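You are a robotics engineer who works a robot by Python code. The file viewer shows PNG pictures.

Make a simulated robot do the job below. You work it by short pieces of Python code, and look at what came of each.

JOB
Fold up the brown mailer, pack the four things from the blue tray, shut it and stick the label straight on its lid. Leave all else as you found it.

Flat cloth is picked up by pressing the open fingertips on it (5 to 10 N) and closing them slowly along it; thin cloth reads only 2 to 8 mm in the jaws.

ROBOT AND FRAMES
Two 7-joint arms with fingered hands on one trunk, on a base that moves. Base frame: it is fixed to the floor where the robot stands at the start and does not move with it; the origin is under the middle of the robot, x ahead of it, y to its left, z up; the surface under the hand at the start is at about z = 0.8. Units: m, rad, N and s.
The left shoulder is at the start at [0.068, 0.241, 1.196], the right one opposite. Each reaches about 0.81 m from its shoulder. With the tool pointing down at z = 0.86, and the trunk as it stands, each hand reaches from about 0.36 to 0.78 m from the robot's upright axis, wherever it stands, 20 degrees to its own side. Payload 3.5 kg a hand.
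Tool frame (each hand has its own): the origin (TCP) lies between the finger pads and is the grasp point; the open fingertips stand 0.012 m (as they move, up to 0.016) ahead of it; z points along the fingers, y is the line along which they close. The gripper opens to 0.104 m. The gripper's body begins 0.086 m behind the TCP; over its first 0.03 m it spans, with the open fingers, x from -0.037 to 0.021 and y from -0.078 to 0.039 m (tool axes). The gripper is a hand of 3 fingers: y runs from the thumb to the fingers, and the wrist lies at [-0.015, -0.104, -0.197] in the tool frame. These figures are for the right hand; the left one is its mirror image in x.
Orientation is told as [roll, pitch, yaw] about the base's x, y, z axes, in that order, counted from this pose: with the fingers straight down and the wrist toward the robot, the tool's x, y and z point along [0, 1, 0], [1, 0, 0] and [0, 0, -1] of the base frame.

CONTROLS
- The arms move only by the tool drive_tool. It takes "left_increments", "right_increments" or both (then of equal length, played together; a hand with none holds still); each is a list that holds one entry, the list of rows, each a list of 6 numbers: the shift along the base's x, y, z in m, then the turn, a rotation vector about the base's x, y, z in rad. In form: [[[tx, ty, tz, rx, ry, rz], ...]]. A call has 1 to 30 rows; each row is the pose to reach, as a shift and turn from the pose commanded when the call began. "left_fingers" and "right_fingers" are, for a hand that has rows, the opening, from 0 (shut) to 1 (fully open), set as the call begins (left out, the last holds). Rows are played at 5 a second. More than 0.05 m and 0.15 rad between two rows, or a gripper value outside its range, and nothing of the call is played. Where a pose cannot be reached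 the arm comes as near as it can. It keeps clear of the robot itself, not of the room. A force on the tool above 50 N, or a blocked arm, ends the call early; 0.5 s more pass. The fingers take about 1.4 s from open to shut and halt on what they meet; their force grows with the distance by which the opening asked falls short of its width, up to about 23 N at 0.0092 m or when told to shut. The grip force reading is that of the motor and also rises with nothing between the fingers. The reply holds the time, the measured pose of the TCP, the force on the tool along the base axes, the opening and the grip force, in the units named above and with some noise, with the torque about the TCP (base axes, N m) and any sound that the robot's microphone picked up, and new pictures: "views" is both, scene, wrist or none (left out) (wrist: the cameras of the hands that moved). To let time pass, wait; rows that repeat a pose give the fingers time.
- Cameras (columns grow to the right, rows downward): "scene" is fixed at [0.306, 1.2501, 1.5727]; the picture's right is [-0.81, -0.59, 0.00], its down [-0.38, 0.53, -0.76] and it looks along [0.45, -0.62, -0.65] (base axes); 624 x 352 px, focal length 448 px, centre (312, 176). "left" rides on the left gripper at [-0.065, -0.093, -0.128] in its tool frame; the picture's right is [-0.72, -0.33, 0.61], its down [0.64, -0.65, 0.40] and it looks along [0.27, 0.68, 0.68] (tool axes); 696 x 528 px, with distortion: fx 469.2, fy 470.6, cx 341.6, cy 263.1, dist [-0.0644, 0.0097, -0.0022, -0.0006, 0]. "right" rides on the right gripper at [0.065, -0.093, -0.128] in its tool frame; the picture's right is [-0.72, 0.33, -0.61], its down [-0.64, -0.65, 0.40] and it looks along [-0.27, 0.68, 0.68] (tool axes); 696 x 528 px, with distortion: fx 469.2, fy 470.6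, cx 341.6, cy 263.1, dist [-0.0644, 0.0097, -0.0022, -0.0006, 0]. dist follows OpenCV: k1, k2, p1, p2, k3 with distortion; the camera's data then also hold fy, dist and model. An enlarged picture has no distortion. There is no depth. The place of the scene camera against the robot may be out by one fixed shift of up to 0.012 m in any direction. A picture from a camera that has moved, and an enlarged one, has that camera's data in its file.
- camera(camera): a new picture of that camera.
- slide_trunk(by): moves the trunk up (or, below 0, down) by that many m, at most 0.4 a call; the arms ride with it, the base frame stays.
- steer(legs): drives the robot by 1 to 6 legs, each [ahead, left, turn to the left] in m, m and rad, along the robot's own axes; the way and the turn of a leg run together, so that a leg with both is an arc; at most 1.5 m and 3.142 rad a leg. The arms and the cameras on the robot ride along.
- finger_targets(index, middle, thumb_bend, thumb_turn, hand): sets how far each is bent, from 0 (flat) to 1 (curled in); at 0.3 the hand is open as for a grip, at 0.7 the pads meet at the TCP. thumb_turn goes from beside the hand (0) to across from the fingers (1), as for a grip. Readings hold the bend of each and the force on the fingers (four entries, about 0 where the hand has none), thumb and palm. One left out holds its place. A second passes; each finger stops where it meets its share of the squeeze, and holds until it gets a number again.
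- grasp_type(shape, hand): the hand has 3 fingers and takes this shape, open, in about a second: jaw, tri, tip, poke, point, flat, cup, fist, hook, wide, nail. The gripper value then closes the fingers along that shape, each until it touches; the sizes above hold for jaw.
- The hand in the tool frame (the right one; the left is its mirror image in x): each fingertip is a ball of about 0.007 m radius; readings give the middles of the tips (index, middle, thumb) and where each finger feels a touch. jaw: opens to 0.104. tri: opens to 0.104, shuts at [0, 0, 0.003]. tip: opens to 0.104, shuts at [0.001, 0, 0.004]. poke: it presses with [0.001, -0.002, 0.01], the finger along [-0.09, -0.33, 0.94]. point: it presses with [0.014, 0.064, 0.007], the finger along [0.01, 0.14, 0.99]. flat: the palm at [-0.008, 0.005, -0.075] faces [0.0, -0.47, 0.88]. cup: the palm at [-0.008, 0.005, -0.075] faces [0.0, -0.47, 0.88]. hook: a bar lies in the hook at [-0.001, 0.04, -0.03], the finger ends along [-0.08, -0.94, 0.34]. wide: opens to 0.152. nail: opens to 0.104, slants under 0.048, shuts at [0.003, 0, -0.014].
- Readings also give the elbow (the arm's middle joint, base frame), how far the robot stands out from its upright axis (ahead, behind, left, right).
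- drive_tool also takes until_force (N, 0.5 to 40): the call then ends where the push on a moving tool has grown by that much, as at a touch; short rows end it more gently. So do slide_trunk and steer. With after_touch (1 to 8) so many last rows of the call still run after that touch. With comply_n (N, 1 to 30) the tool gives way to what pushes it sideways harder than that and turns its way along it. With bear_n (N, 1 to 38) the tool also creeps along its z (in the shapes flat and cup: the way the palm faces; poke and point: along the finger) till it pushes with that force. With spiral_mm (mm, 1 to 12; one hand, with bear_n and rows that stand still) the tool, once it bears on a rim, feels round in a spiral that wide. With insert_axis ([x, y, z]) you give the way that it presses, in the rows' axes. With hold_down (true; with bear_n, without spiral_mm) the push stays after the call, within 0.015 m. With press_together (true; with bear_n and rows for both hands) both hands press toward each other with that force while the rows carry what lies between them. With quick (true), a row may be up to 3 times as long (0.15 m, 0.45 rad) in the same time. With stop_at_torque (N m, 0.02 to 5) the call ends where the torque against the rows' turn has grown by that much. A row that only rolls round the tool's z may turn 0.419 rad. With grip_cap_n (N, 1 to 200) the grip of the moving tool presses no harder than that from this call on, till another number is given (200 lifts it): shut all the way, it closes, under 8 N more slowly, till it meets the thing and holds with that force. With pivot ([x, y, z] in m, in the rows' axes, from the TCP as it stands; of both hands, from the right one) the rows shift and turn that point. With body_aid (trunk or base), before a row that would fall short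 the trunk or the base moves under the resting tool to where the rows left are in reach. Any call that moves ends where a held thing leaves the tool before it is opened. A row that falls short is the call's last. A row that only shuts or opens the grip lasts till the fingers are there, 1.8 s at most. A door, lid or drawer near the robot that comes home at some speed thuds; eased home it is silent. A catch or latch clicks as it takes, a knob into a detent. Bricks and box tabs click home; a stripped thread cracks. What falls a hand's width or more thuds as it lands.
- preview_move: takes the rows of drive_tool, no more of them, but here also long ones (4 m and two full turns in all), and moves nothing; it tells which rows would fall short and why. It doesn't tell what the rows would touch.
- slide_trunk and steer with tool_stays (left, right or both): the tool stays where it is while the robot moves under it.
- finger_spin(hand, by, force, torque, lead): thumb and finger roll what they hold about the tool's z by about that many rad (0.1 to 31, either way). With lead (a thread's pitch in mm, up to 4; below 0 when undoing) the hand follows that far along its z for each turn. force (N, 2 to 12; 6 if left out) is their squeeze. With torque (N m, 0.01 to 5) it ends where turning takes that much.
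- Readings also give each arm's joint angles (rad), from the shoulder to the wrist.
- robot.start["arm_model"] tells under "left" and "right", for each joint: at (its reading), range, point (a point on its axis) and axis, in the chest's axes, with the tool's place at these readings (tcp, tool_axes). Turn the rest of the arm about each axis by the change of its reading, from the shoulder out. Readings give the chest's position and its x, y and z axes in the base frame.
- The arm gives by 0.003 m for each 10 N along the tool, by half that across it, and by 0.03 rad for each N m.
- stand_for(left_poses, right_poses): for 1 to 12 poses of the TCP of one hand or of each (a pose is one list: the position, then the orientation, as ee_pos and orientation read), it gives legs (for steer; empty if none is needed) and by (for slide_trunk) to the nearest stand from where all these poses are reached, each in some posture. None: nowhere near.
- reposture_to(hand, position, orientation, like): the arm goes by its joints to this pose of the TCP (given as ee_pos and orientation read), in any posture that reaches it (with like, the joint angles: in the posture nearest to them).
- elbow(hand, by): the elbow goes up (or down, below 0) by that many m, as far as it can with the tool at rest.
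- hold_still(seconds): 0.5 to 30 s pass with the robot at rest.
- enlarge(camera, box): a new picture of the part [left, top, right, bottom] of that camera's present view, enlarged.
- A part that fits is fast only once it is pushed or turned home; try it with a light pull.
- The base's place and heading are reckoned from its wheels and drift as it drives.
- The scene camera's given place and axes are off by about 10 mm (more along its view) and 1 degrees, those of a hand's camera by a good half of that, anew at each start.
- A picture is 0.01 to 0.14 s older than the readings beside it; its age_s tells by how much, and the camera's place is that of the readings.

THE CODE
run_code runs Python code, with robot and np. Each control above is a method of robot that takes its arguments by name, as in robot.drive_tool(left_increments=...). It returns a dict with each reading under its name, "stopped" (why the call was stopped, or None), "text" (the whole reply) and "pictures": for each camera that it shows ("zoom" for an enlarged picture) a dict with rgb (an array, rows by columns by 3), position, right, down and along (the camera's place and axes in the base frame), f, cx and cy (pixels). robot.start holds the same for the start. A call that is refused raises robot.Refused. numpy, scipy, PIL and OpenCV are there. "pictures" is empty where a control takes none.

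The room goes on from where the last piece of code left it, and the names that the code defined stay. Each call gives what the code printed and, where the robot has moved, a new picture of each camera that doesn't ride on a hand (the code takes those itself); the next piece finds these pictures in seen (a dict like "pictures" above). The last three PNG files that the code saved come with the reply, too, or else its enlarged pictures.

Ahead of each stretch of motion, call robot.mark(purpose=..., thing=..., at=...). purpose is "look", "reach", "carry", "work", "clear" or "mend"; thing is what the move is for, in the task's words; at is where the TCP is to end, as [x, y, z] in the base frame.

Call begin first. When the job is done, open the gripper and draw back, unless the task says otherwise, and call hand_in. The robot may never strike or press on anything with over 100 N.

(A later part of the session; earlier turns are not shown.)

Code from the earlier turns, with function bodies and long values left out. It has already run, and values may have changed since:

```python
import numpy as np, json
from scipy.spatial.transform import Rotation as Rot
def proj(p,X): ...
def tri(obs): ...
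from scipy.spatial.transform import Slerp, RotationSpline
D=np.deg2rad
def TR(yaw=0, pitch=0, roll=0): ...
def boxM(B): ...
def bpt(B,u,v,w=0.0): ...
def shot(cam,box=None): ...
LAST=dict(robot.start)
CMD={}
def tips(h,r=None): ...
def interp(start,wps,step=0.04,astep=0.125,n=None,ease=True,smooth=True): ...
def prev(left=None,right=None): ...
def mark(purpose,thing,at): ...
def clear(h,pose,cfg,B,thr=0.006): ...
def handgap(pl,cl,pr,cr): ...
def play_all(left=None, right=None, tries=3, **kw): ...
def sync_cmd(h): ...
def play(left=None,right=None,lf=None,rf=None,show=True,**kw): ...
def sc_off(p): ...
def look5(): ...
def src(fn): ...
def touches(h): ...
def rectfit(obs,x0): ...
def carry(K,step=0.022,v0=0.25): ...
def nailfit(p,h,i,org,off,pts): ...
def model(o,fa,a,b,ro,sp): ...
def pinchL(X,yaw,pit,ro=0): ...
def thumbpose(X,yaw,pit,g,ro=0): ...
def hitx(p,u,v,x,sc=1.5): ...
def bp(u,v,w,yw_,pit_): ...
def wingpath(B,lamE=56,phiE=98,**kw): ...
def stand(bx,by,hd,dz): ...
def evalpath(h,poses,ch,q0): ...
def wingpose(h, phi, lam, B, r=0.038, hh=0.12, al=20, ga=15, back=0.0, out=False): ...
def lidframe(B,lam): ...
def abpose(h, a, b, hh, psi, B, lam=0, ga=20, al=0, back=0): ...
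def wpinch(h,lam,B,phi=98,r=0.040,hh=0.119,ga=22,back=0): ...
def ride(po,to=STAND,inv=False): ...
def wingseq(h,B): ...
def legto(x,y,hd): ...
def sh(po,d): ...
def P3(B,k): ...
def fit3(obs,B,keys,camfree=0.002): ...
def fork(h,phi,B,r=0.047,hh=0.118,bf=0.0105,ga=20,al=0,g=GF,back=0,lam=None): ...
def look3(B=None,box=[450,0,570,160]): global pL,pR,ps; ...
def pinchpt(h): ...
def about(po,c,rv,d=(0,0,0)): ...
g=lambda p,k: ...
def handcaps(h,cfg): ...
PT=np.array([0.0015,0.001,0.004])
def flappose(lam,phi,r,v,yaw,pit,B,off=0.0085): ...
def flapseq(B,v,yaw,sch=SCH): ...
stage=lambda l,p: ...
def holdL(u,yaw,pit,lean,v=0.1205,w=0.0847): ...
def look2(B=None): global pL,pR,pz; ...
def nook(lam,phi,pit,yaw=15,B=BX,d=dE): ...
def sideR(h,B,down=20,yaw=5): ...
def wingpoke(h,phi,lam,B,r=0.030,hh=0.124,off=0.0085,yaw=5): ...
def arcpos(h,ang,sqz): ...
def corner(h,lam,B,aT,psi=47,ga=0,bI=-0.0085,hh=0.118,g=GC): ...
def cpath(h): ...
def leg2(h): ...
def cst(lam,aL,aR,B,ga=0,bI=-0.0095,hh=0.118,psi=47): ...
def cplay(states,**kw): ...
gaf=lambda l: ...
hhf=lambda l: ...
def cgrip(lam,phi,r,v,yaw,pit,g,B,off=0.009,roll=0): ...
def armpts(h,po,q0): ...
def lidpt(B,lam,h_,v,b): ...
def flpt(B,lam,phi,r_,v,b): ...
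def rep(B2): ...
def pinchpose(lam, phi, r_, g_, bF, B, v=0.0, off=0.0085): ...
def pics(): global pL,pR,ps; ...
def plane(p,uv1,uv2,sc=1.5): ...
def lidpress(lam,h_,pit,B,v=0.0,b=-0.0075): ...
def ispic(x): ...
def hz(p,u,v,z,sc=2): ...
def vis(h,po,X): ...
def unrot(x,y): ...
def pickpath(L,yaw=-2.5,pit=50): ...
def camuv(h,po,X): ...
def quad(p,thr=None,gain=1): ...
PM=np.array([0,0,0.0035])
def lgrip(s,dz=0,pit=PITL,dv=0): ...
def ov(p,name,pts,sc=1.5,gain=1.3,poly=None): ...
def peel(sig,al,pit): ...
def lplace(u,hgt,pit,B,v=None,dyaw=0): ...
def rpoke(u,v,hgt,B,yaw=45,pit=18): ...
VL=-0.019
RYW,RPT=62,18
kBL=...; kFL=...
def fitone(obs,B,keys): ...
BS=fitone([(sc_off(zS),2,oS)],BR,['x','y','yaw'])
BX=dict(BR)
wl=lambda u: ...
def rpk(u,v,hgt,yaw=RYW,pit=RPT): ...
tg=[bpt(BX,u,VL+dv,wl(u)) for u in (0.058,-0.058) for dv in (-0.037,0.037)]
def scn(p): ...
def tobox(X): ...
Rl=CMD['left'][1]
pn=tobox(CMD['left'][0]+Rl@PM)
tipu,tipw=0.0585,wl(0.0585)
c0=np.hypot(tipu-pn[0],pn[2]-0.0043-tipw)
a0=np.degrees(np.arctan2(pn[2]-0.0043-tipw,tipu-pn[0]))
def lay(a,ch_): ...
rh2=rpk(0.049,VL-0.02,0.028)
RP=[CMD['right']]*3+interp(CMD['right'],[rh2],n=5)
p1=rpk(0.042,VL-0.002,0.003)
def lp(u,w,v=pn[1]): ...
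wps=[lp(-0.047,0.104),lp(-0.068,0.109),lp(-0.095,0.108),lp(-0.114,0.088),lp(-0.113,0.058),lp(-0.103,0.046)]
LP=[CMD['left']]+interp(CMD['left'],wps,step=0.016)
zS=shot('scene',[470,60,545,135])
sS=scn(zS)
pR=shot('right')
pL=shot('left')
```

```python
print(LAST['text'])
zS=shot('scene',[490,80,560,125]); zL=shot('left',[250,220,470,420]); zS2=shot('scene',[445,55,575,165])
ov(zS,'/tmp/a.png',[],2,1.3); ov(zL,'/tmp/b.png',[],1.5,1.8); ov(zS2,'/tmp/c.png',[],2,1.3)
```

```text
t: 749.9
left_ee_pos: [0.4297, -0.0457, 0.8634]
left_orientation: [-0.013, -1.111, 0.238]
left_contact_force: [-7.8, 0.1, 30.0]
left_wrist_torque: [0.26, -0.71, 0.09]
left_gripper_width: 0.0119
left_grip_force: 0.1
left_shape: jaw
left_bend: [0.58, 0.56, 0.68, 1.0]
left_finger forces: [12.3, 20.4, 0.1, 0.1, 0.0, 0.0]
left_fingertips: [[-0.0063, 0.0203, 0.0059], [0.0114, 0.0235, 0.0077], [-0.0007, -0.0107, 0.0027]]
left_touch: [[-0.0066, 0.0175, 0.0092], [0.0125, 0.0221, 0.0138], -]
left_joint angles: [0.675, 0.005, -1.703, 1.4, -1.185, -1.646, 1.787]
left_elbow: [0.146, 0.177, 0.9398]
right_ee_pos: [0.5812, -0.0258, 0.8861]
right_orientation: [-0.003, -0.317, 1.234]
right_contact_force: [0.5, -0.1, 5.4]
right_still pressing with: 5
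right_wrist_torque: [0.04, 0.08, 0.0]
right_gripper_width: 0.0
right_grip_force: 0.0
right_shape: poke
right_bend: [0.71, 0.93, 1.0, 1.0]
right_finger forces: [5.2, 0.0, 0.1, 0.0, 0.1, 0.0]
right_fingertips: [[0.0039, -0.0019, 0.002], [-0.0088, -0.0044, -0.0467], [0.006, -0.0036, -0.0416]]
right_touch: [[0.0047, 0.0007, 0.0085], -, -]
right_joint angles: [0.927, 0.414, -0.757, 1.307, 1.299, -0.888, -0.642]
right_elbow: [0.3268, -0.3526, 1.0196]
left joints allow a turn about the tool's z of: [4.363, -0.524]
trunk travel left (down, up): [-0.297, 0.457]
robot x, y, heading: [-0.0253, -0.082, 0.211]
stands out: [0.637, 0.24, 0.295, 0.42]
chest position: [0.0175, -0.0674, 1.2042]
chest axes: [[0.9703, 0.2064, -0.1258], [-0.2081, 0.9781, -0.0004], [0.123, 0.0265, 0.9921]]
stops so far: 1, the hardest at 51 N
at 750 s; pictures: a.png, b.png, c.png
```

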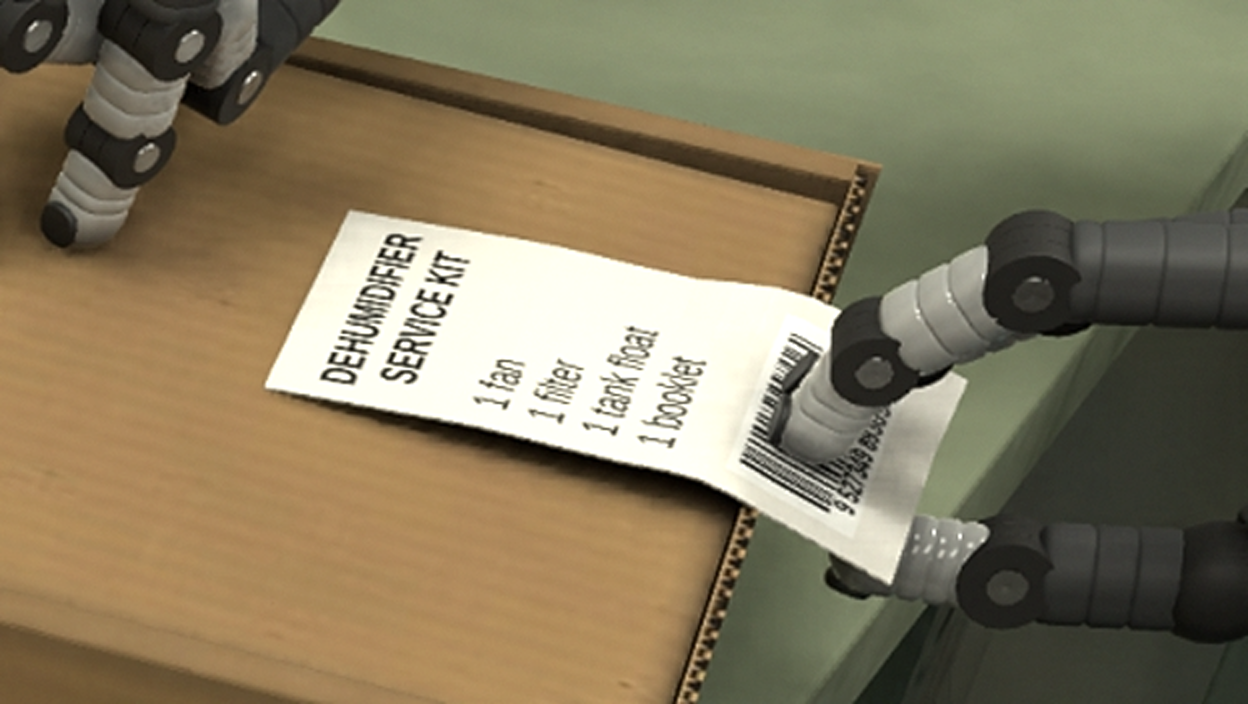

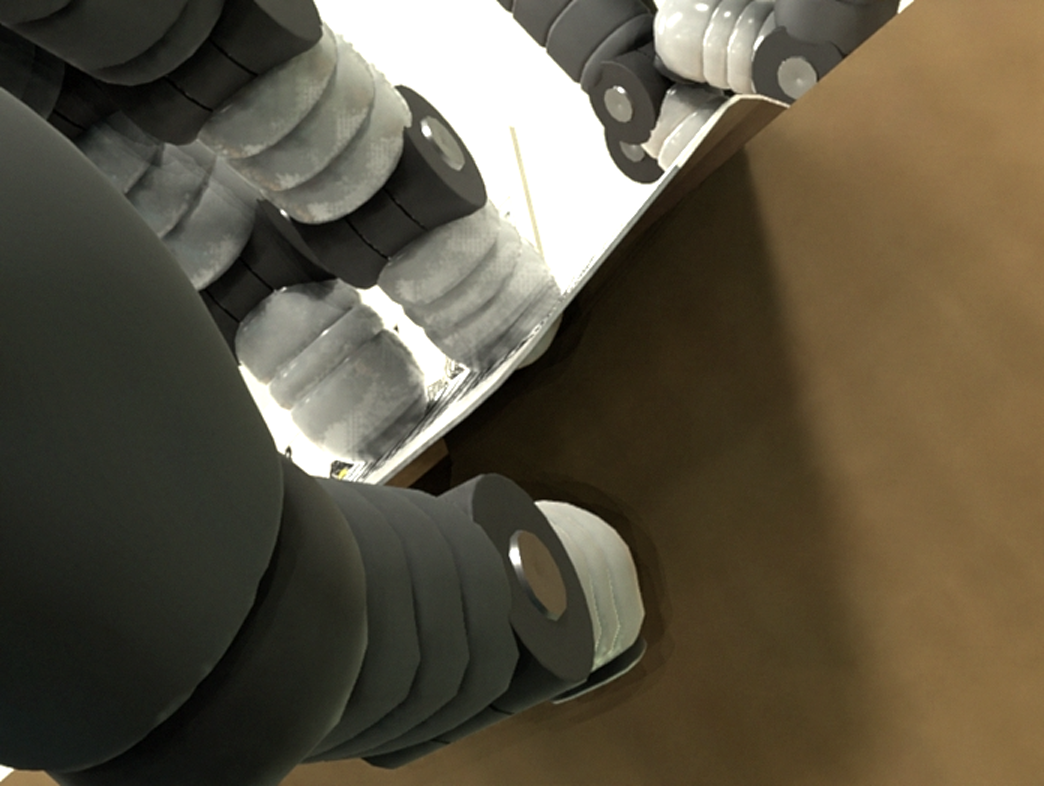

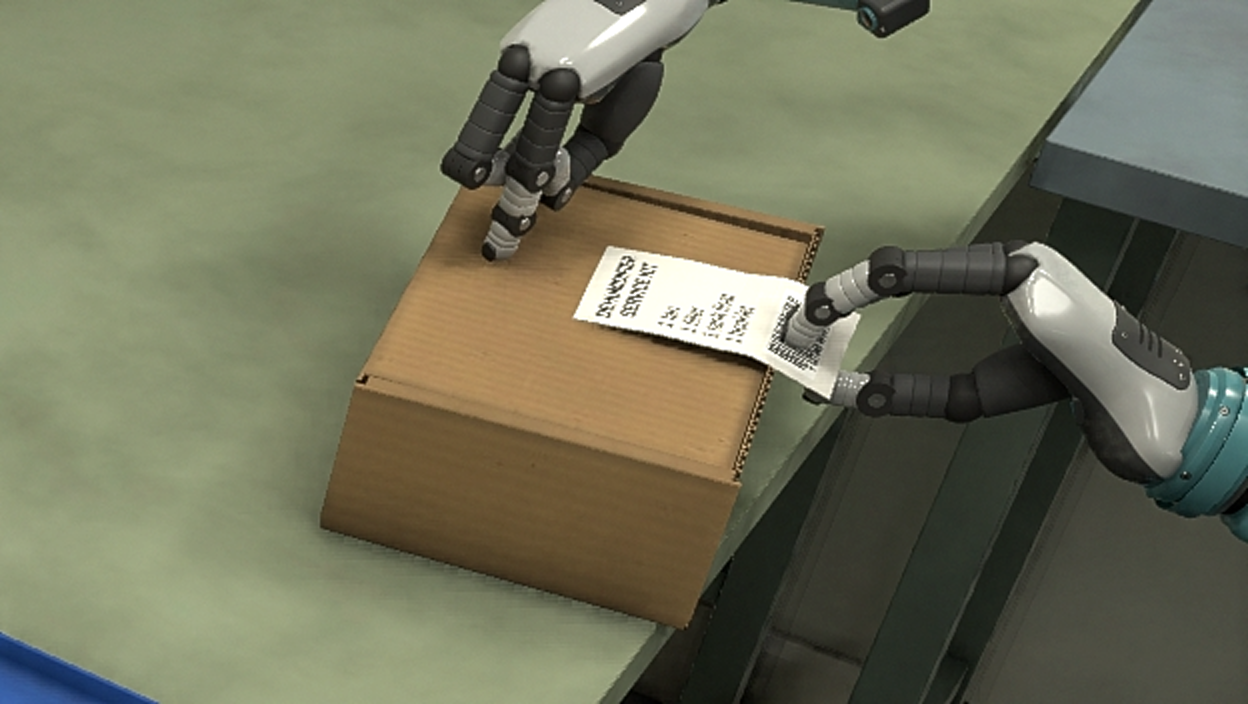

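```python
sS=scn(zS); sS2=scn(zS2); BOLD=dict(BX)
# freeze the scene-camera link at its present value
TS=boxM(BOLD)@np.linalg.inv(boxM(BS))
def scn(p):
    q=dict(sc_off(p)); q['position']=(TS@np.r_[q['position'],1])[:3]
    for k in ('right','down','along'): q[k]=TS[:3,:3]@q[k]
    return q
oS=[(kBL,(366,375)),(('box',-0.081,0.1247,0.0765),(740,483)),(('box',-0.081,-0.1247,0.0765),(824,229)),(('box',0.081,0.1247,0.0),(321,526)),(('box',-0.081,0.1247,0.0),(686,628)),(('box',0.081,0.1247,0.0765),(355,383))]
B10=fitone([(sS2,2,oS)],BX,['x','y','yaw'])
B10b=fitone([(pR,1.5,[(kFL,(36,22)),(kBL,(465,255))]),(pL,1.5,[(('F',0.0753,0.1208,-0.0015),(860,176)),(('F',0.0753,-0.1208,-0.0015),(232,713))])],BX,['x','y','yaw','F'])
Mi2=np.linalg.inv(boxM(B10)); tb=lambda X:(Mi2@np.r_[X,1])[:3]
X,e=tri([(sS,966/2,379/2),(zL,677/1.5,167/1.5)]); print('near-right',tb(X).round(4),np.round(e,4))
for nm,a,b in (('far-left',(266,387),(323,375)),('far-right',(349,210),(339,685))):
    X,e=tri([(sS,a[0]/2,a[1]/2),(pR,b[0]/1.5,b[1]/1.5)]); print(nm,tb(X).round(4),np.round(e,4))
print('left tips',[tb(t).round(4) for t in tips('left')],'right tip',tb(tips('right')[0]).round(4))
print('cmd pinch',tb(CMD['left'][0]+Rl@PM).round(4))
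```

```text
{'x': 0.521, 'y': -0.0128, 'yaw': 7.8559} res [1.8 1.  1.5 1.1 0.7 1.1]
{'x': 0.5269, 'y': -0.0105, 'yaw': 10.7055, 'F': 90.9461} res [2.2 2.5 2.9 2.1]
near-right [-0.1074 -0.0566  0.0703] [0.0003 0.0003]
far-left [0.0073 0.0188 0.0754] [0.0002 0.0002]
far-right [ 0.0059 -0.0573  0.0747] [0.0007 0.0007]
left tips [array([-0.0802, -0.025 ,  0.078 ]), array([-0.0788, -0.0071,  0.08  ]), array([-0.0972, -0.0211,  0.0516])] right tip [ 0.0538 -0.0204  0.0826]
cmd pinch [-0.0856 -0.0186  0.046 ]
at 750 s; pictures: none, as the robot has not moved
```

```python
BX=dict(B10,x=0.522,yaw=8.1,F=89.5); Mb=boxM(BX); Mi=np.linalg.inv(Mb); U,V,W=Mb[:3,0],Mb[:3,1],Mb[:3,2]
print(tobox(CMD['left'][0]+Rl@PM))
Rl2=TR(BX['yaw'],64,0); sl=Slerp([0,1],Rot.from_matrix([Rl,Rl2]))
def lq(u,w,v=-0.019,R=None): 
    R=Rl2 if R is None else R; return (bpt(BX,u,v,w)-R@PM,R)
LP=[lq(-0.0875,0.058,R=Rl),lq(-0.089,0.069,R=sl(0.2).as_matrix()),lq(-0.091,0.0755,R=sl(0.6).as_matrix()),lq(-0.0925,0.077)]
mark('mend','label',LP[-1][0])
r=play_all(left=LP)
zS=shot('scene',[490,80,560,125]); zL=shot('left',[250,220,520,450]); ov(zS,'/tmp/a.png',[],2,1.3); ov(zL,'/tmp/b.png',[],1.5,1.6)
print([tobox(t).round(4) for t in tips('left')],touches('left'))
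```

```text
[-0.0866 -0.0181  0.046 ]
t 751.2 stopped: None []
  extra: ['left_touch: [[-0.0055, -0.0026, 0.0043], [0.0109, -0.0032, 0.006], [0.0001, -0.009, -0.0054]]', 'right_still pressing with: 5', 'right_touch: [[0.0056, 0.0011, 0.0104], -, -]']
  left [0.4291, -0.0461, 0.8804] [  0.6 -64.3   7.6] F [-1.0, -0.4, 2.9] T [0.02, -0.02, 0.02] w 0.0073 g 0.1 ff [2.1, 2.9, 0.0, 0.0, 3.3, 0.1]
  right [0.5812, -0.0243, 0.8847] [  0.  -18.   70.8] F [-1.1, -1.3, 5.0] T [0.04, 0.04, 0.02] w 0.0 g 0.0 ff [4.5, 0.1, 0.1, 0.0, 0.0, 0.1]
[array([-0.0965, -0.0255,  0.0809]), array([-0.0973, -0.0077,  0.0809]), array([-0.1001, -0.0197,  0.0662])] [array([ 0.4326, -0.0511,  0.8762]), array([ 0.4315, -0.0347,  0.875 ]), array([ 0.4204, -0.0472,  0.8746])]
at 751 s; pictures: scene, a.png, b.png
```

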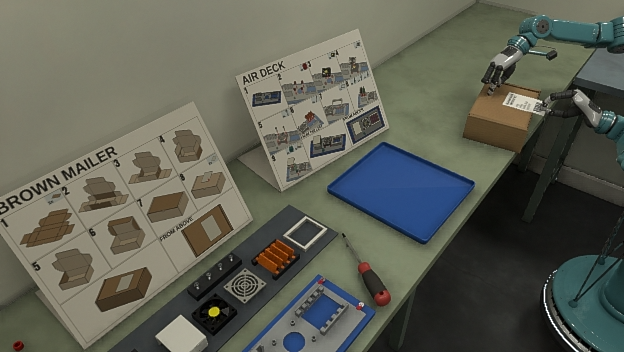

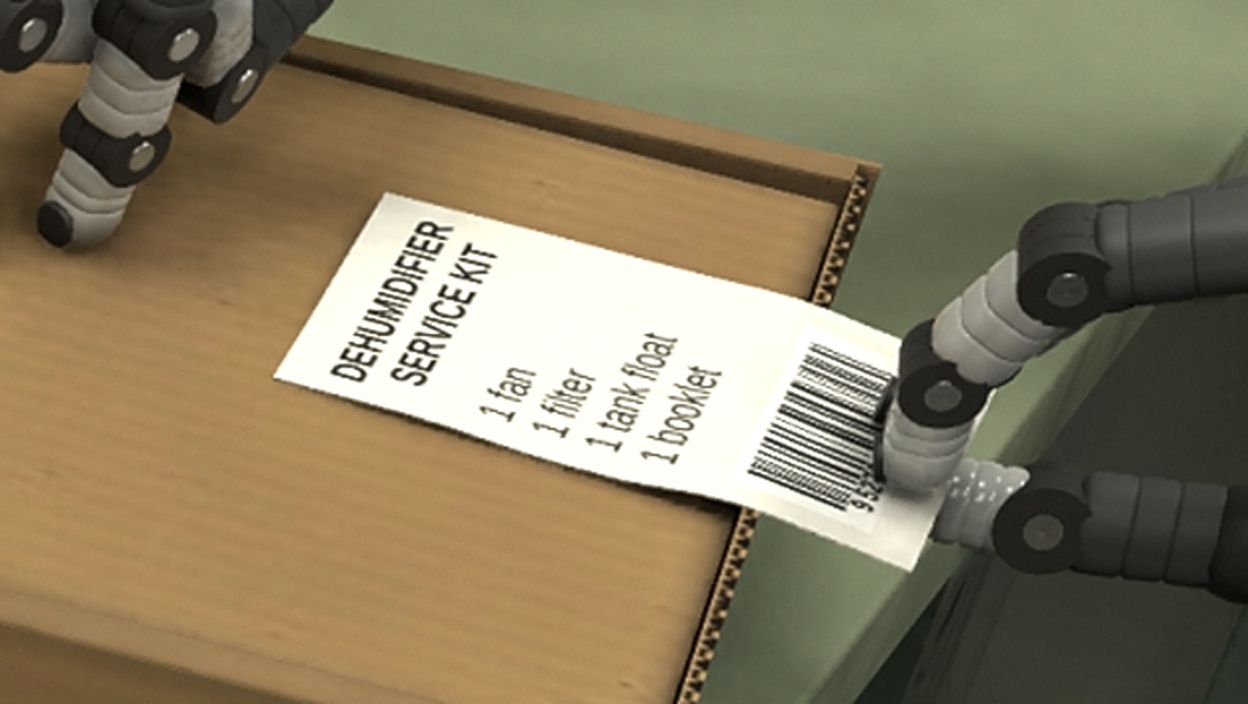

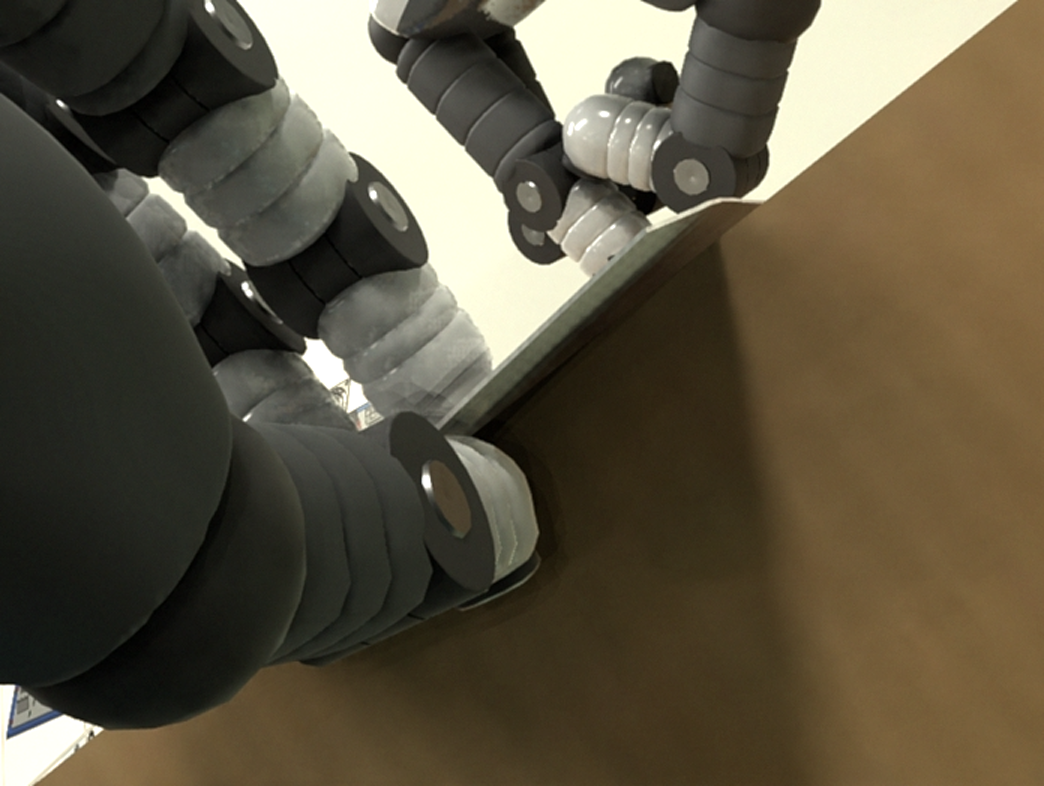

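```python
print(LAST['left_fingertips'],LAST['left_bend'])
r=play_all(left=[CMD['left'],lq(-0.0915,0.0765)],lf=0.28)
print(LAST['left_fingertips'],LAST['left_bend'],[tobox(t).round(4) for t in tips('left')],touches('left'))
zS=shot('scene',[490,80,560,125]); zL=shot('left',[250,220,520,450]); ov(zS,'/tmp/a.png',[],2,1.3); ov(zL,'/tmp/b.png',[],1.5,1.6)
```

```text
[[-0.0056, 0.0014, -0.0005], [0.0122, 0.001, -0.0012], [0.0001, -0.0134, 0.0026]] [0.73, 0.73, 0.66, 1.0]
t 753.5 stopped: None []
  extra: ['right_still pressing with: 5', 'right_touch: [[0.0033, 0.005, 0.01], -, -]']
  left [0.4297, -0.045, 0.8777] [  0.6 -64.2   7.6] F [-0.1, 1.2, -0.1] T [-0.01, -0.05, 0.02] w 0.0311 g 0.1 ff [0.0, 0.0, 0.0, 0.0, 0.0, 0.0]
  right [0.5821, -0.0238, 0.8857] [  0.  -18.   70.8] F [-0.4, -0.4, 5.3] T [0.07, 0.01, 0.01] w 0.0 g 0.1 ff [4.9, 0.0, 0.0, 0.0, 0.1, 0.0]
[[-0.0059, 0.0218, 0.0042], [0.0106, 0.0218, 0.0023], [0.0002, -0.0232, 0.0031]] [0.6, 0.59, 0.58, 1.0] [array([-0.0826, -0.0248,  0.0945]), array([-0.0844, -0.0084,  0.0954]), array([-0.1032, -0.0186,  0.0545])] None
at 753 s; pictures: scene, a.png, b.png
```

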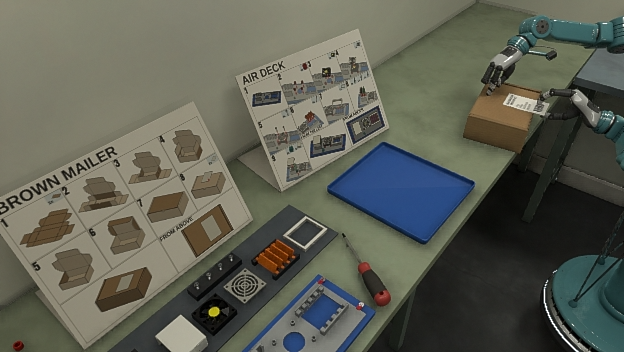

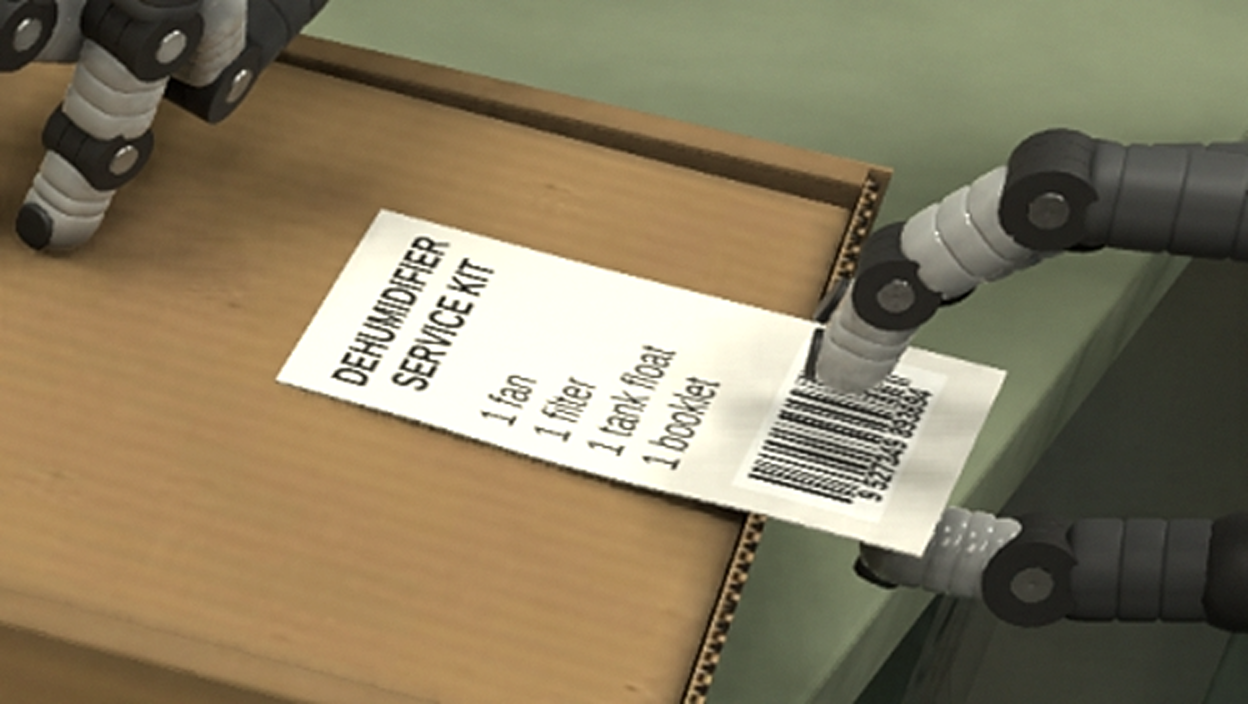

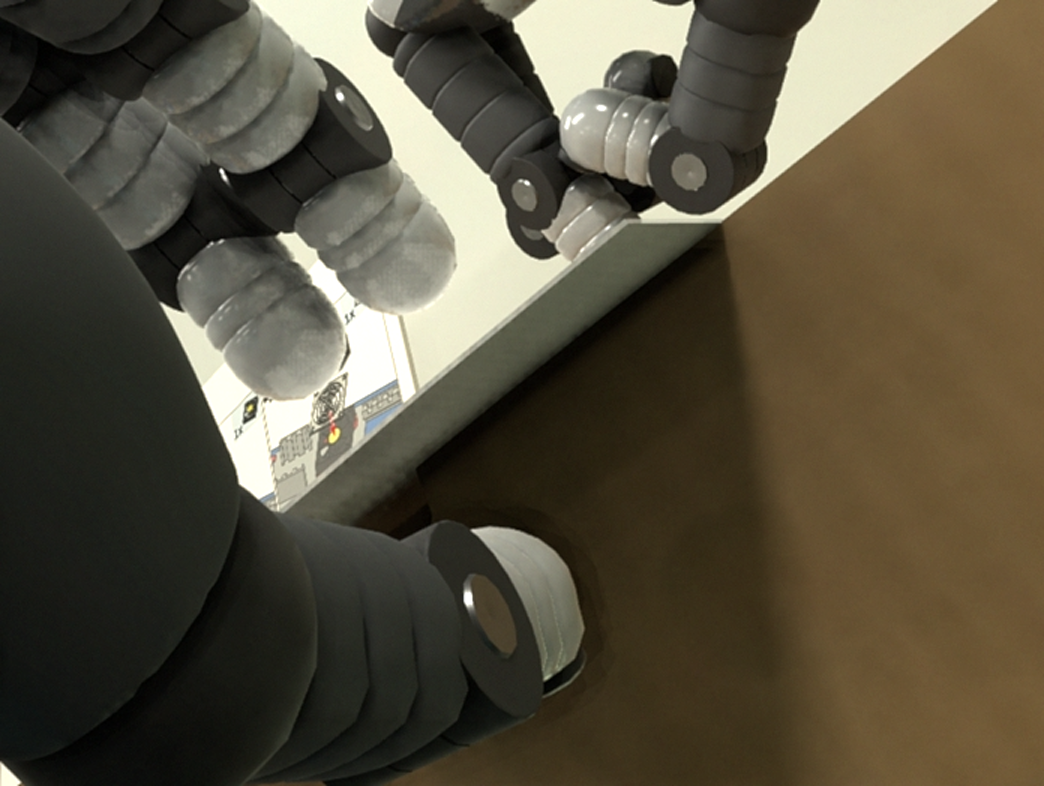

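```python
g_=lq(-0.0925,0.0775)
r=play_all(left=[g_,g_,g_],lf=0.0,grip_cap_n=7)
print(LAST['left_fingertips'],touches('left'))
Rl3=TR(BX['yaw'],61,0); sl=Slerp([0,1],Rot.from_matrix([Rl2,Rl3]))
LP=[lq(0.004-c_*np.cos(D(a)),0.075+c_*np.sin(D(a)),R=sl(min(1,a/40)).as_matrix()) for a,c_ in ((5,0.0955),(11,0.0945),(18,0.094),(26,0.094),(34,0.0945),(41,0.0948),(47,0.096),(50,0.101))]
r=play_all(left=LP)
print(LAST['left_fingertips'],touches('left'))
zS=shot('scene',[470,55,560,135]); pL=shot('left'); pR=shot('right'); ov(zS,'/tmp/a.png',[],2,1.3); ov(pL,'/tmp/b.png',[],1.5,1.3); ov(pR,'/tmp/c.png',[],1.5,1.3)
```

```text
t 754.6 stopped: None [('left_mean force', [-0.32, 0.23, 0.17]), ('right_mean force', [-1.07, -0.56, 5.45])]
  extra: ['right_still pressing with: 5', 'right_touch: [[0.004, 0.0056, 0.0105], -, -]']
  left [0.4295, -0.044, 0.8801] [  0.6 -64.2   7.5] F [-0.9, 0.5, 0.1] T [0.01, 0.01, -0.02] w 0.0089 g 0.1 ff [0.0, 0.0, 0.1, 0.1, 0.0, 0.0]
  right [0.5819, -0.0241, 0.8859] [  0.  -18.   70.8] F [-0.6, -1.0, 5.9] T [0.02, 0.02, 0.03] w 0.0 g 0.2 ff [5.3, 0.0, 0.0, 0.0, 0.0, 0.0]
[[-0.0062, 0.0111, 0.0043], [0.0106, 0.0097, 0.0033], [-0.0001, -0.0118, 0.0032]] None
t 756.8 stopped: None []
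  extra: ['left_touch: [[-0.0051, -0.0008, 0.0018], [0.011, -0.0003, 0.0016], [-0.0001, -0.0032, 0.0055]]', 'right_still pressing with: 5', 'right_touch: [[0.0034, 0.0057, 0.0096], -, -]']
  left [0.4621, -0.0404, 0.9523] [  0.  -60.7   8.1] F [1.4, 1.8, -2.9] T [0.02, 0.03, 0.01] w 0.0 g 7.4 ff [3.4, 1.4, 0.0, 0.1, 5.4, 0.1]
  right [0.5835, -0.0234, 0.8874] [  0.  -18.2  70.8] F [-0.7, -0.5, 7.3] T [0.04, 0.02, -0.02] w 0.0 g 0.1 ff [6.2, 0.1, 0.0, 0.0, 0.0, 0.0]
[[-0.0063, 0.0049, 0.004], [0.0104, 0.005, 0.0034], [0.0, -0.0078, 0.0033]] [array([ 0.464 , -0.0453,  0.9507]), array([ 0.4618, -0.0293,  0.9513]), array([ 0.4653, -0.04  ,  0.9468])]
at 757 s; pictures: scene, a.png, b.png, c.png
```

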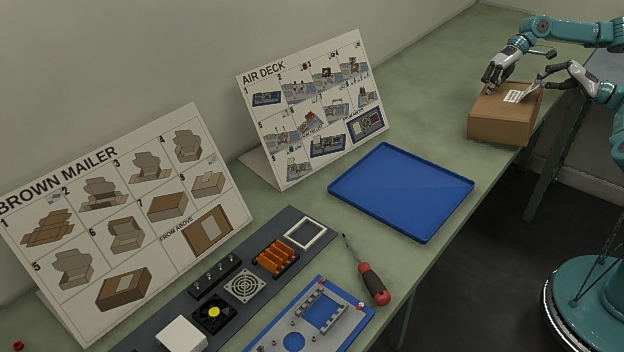

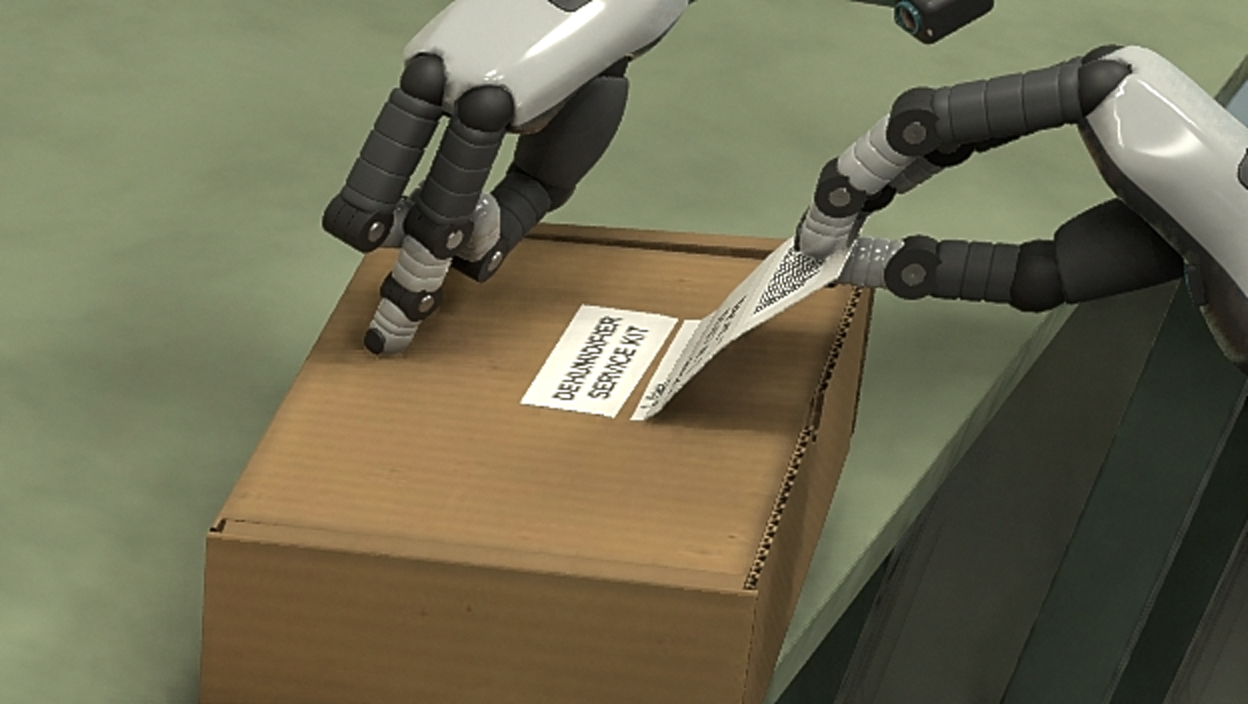

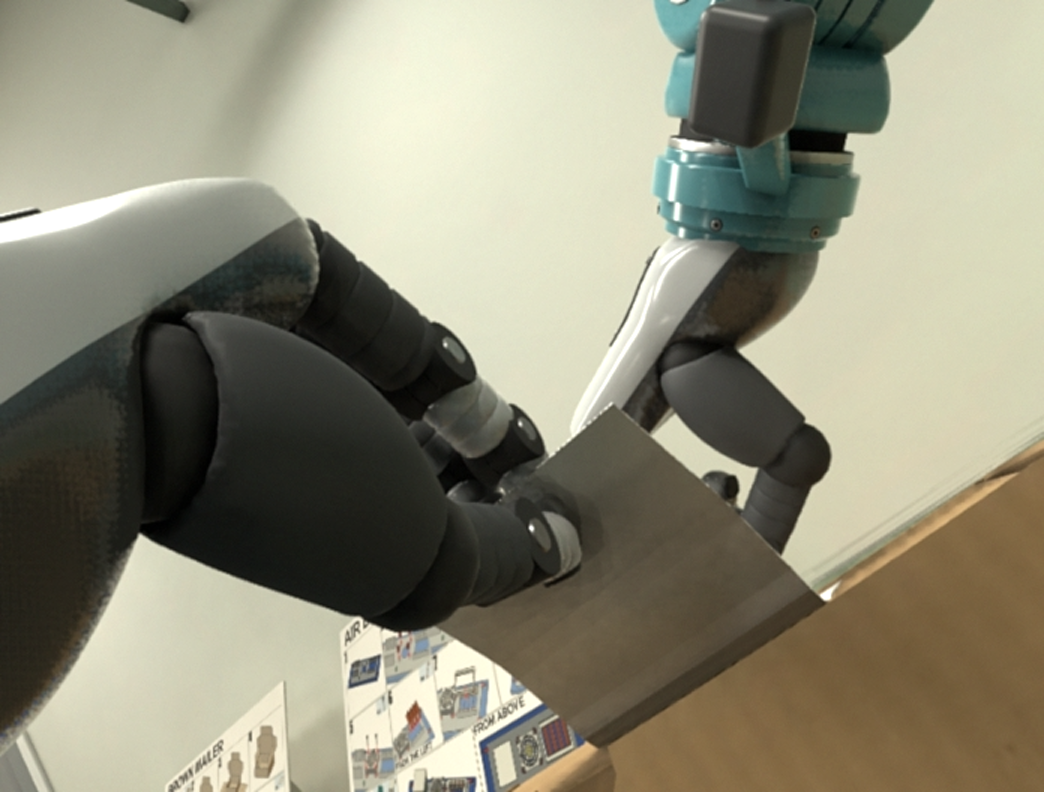

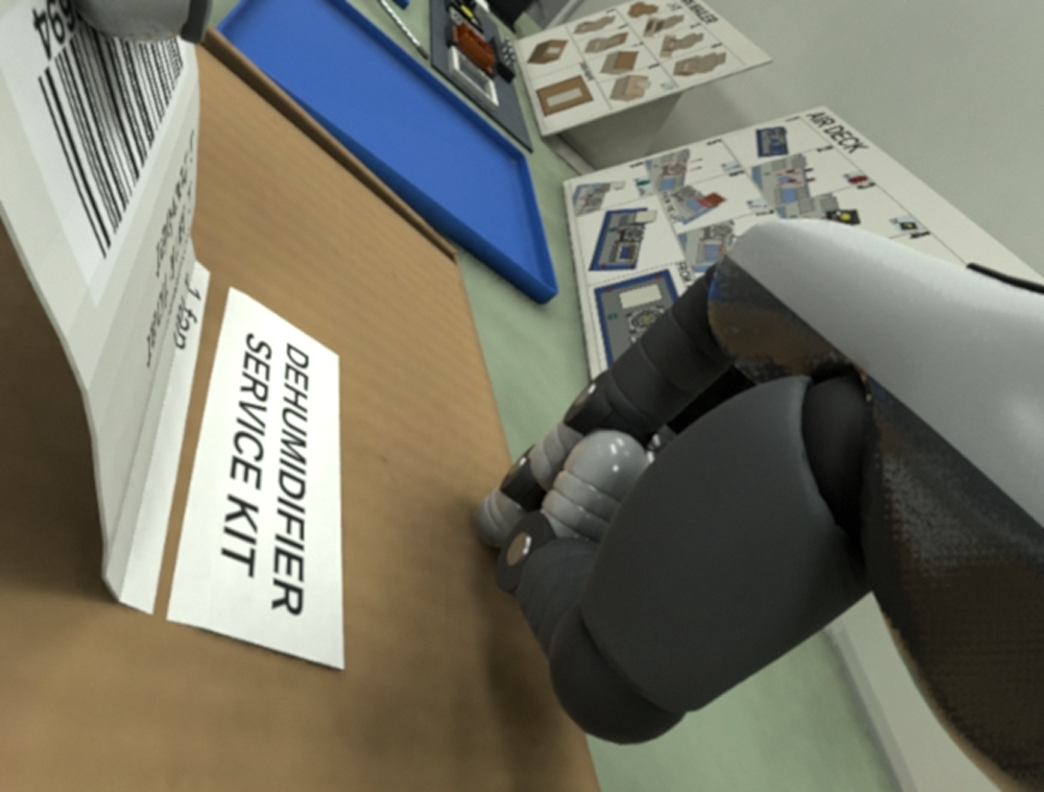

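```python
zS2=shot('scene',[445,55,575,165]); zR=shot('right',[60,150,300,470]); zS=shot('scene',[490,80,545,112])
ov(zS2,'/tmp/a.png',[],2,1.3); ov(zR,'/tmp/b.png',[],1.5,1.2); ov(zS,'/tmp/c.png',[],2,1.2); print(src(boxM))
```

```text
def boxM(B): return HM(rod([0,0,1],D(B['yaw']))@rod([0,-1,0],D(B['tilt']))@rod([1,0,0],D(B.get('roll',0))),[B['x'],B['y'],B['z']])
at 757 s; pictures: a.png, b.png, c.png
```

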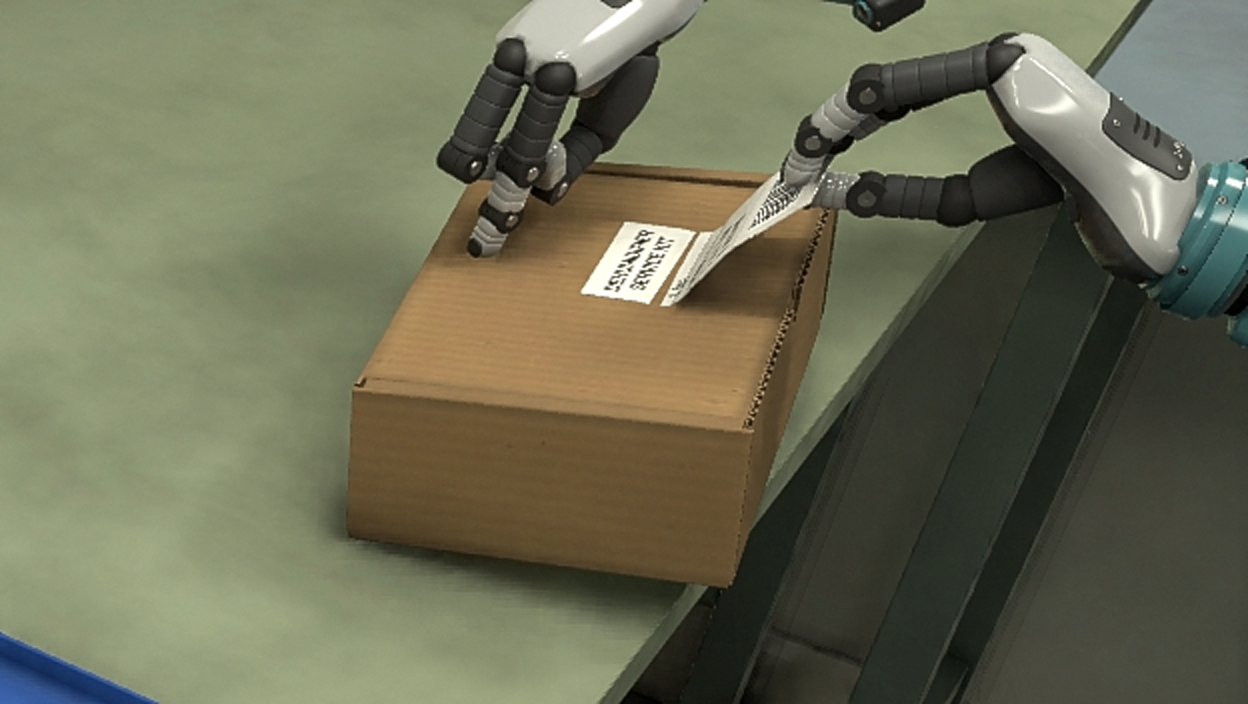

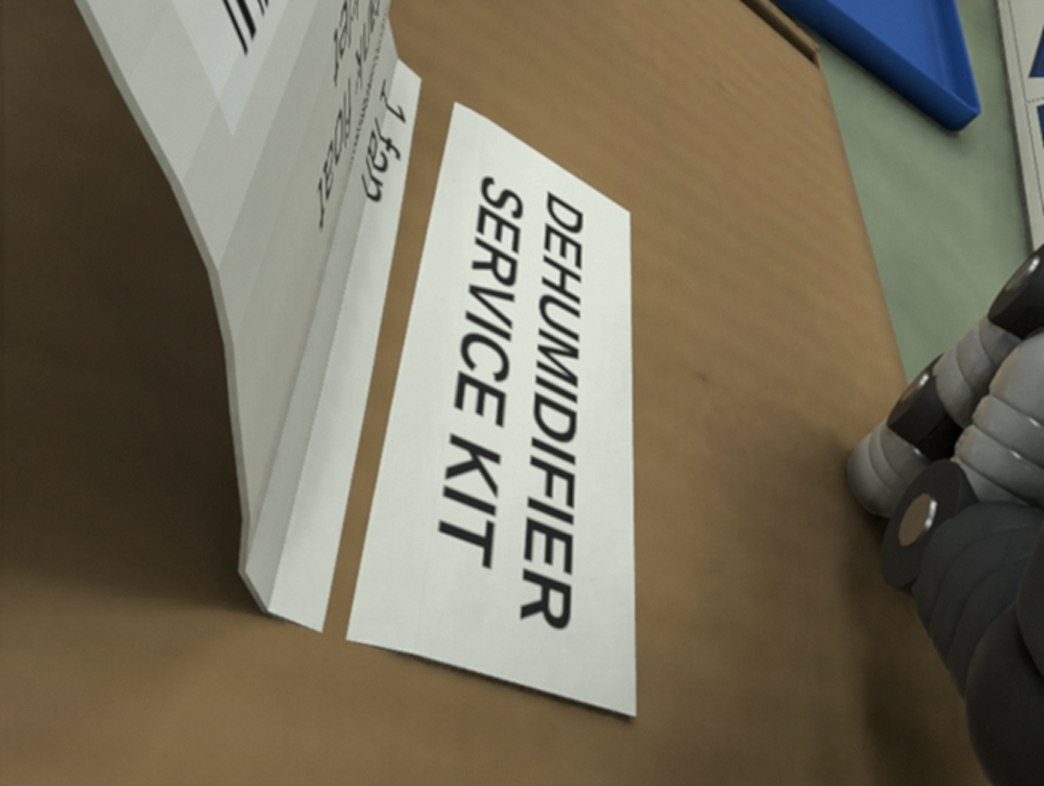

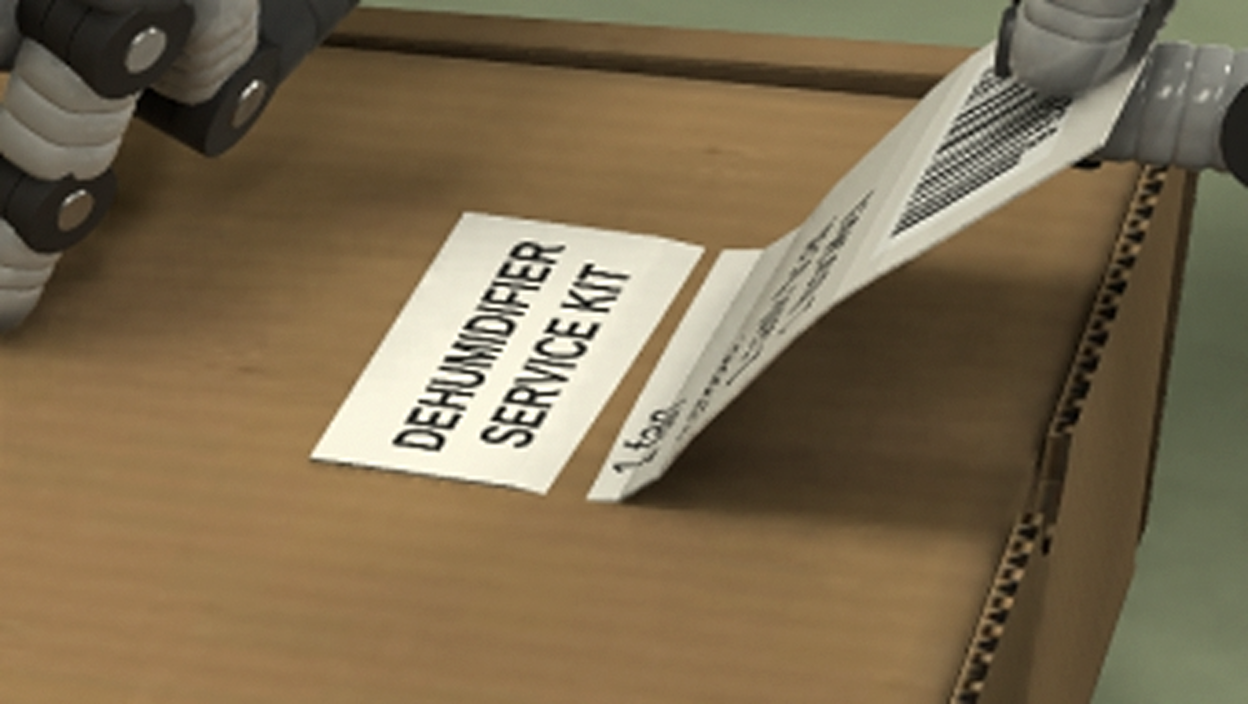

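```python
s=shot('scene'); l=shot('left'); r=shot('right')
ov(l,'/tmp/l.png',[],sc=1.5,gain=1.2); ov(r,'/tmp/r.png',[],sc=1.5,gain=1.2)
q,_=proj(scn(s),np.array([0.52,-0.02,0.88])); print(q)
z=shot('scene',[int(q[0]-60),int(q[1]-50),int(q[0]+60),int(q[1]+40)])
ov(z,'/tmp/z.png',[],sc=1.5,gain=1.2)
print(LAST['text'])
print(PM, RYW,RPT,PT)
```

```text
[507.527  100.5303]
t: 756.8
left_ee_pos: [0.4621, -0.0404, 0.9523]
left_orientation: [0.0, -1.06, 0.142]
left_contact_force: [1.4, 1.8, -2.9]
left_wrist_torque: [0.02, 0.03, 0.01]
left_gripper_width: 0.0
left_grip_force: 7.4
left_shape: jaw
left_bend: [0.71, 0.71, 0.7, 1.0]
left_finger forces: [3.4, 1.4, 0.0, 0.1, 5.4, 0.1]
left_fingertips: [[-0.0063, 0.0049, 0.004], [0.0104, 0.005, 0.0034], [0.0, -0.0078, 0.0033]]
left_touch: [[-0.0051, -0.0008, 0.0018], [0.011, -0.0003, 0.0016], [-0.0001, -0.0032, 0.0055]]
left_joint angles: [0.84, 0.112, -1.604, 1.756, -1.0, -1.571, 1.536]
left_elbow: [0.1823, 0.2188, 0.9728]
right_ee_pos: [0.5835, -0.0234, 0.8874]
right_orientation: [0.0, -0.317, 1.235]
right_contact_force: [-0.7, -0.5, 7.3]
right_still pressing with: 5
right_wrist_torque: [0.04, 0.02, -0.02]
right_gripper_width: 0.0
right_grip_force: 0.1
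right_shape: poke
right_bend: [0.67, 0.93, 1.0, 1.0]
right_finger forces: [6.2, 0.1, 0.0, 0.0, 0.0, 0.0]
right_fingertips: [[0.0008, 0.0038, 0.0039], [-0.0088, -0.0044, -0.0467], [0.006, -0.0036, -0.0416]]
right_touch: [[0.0034, 0.0057, 0.0096], -, -]
right_joint angles: [0.93, 0.417, -0.756, 1.318, 1.297, -0.895, -0.632]
right_elbow: [0.3255, -0.3564, 1.0194]
left joints allow a turn about the tool's z of: [4.538, -0.873]
trunk travel left (down, up): [-0.297, 0.457]
robot x, y, heading: [-0.0253, -0.082, 0.211]
stands out: [0.64, 0.24, 0.307, 0.422]
chest position: [0.0219, -0.068, 1.2041]
chest axes: [[0.9699, 0.2065, -0.1292], [-0.2082, 0.9781, 0.0], [0.1264, 0.0269, 0.9916]]
stops so far: 1, the hardest at 51 N
[0.     0.     0.0035] 62 18 [0.0015 0.001  0.004 ]
at 757 s; pictures: l.png, r.png, z.png
```

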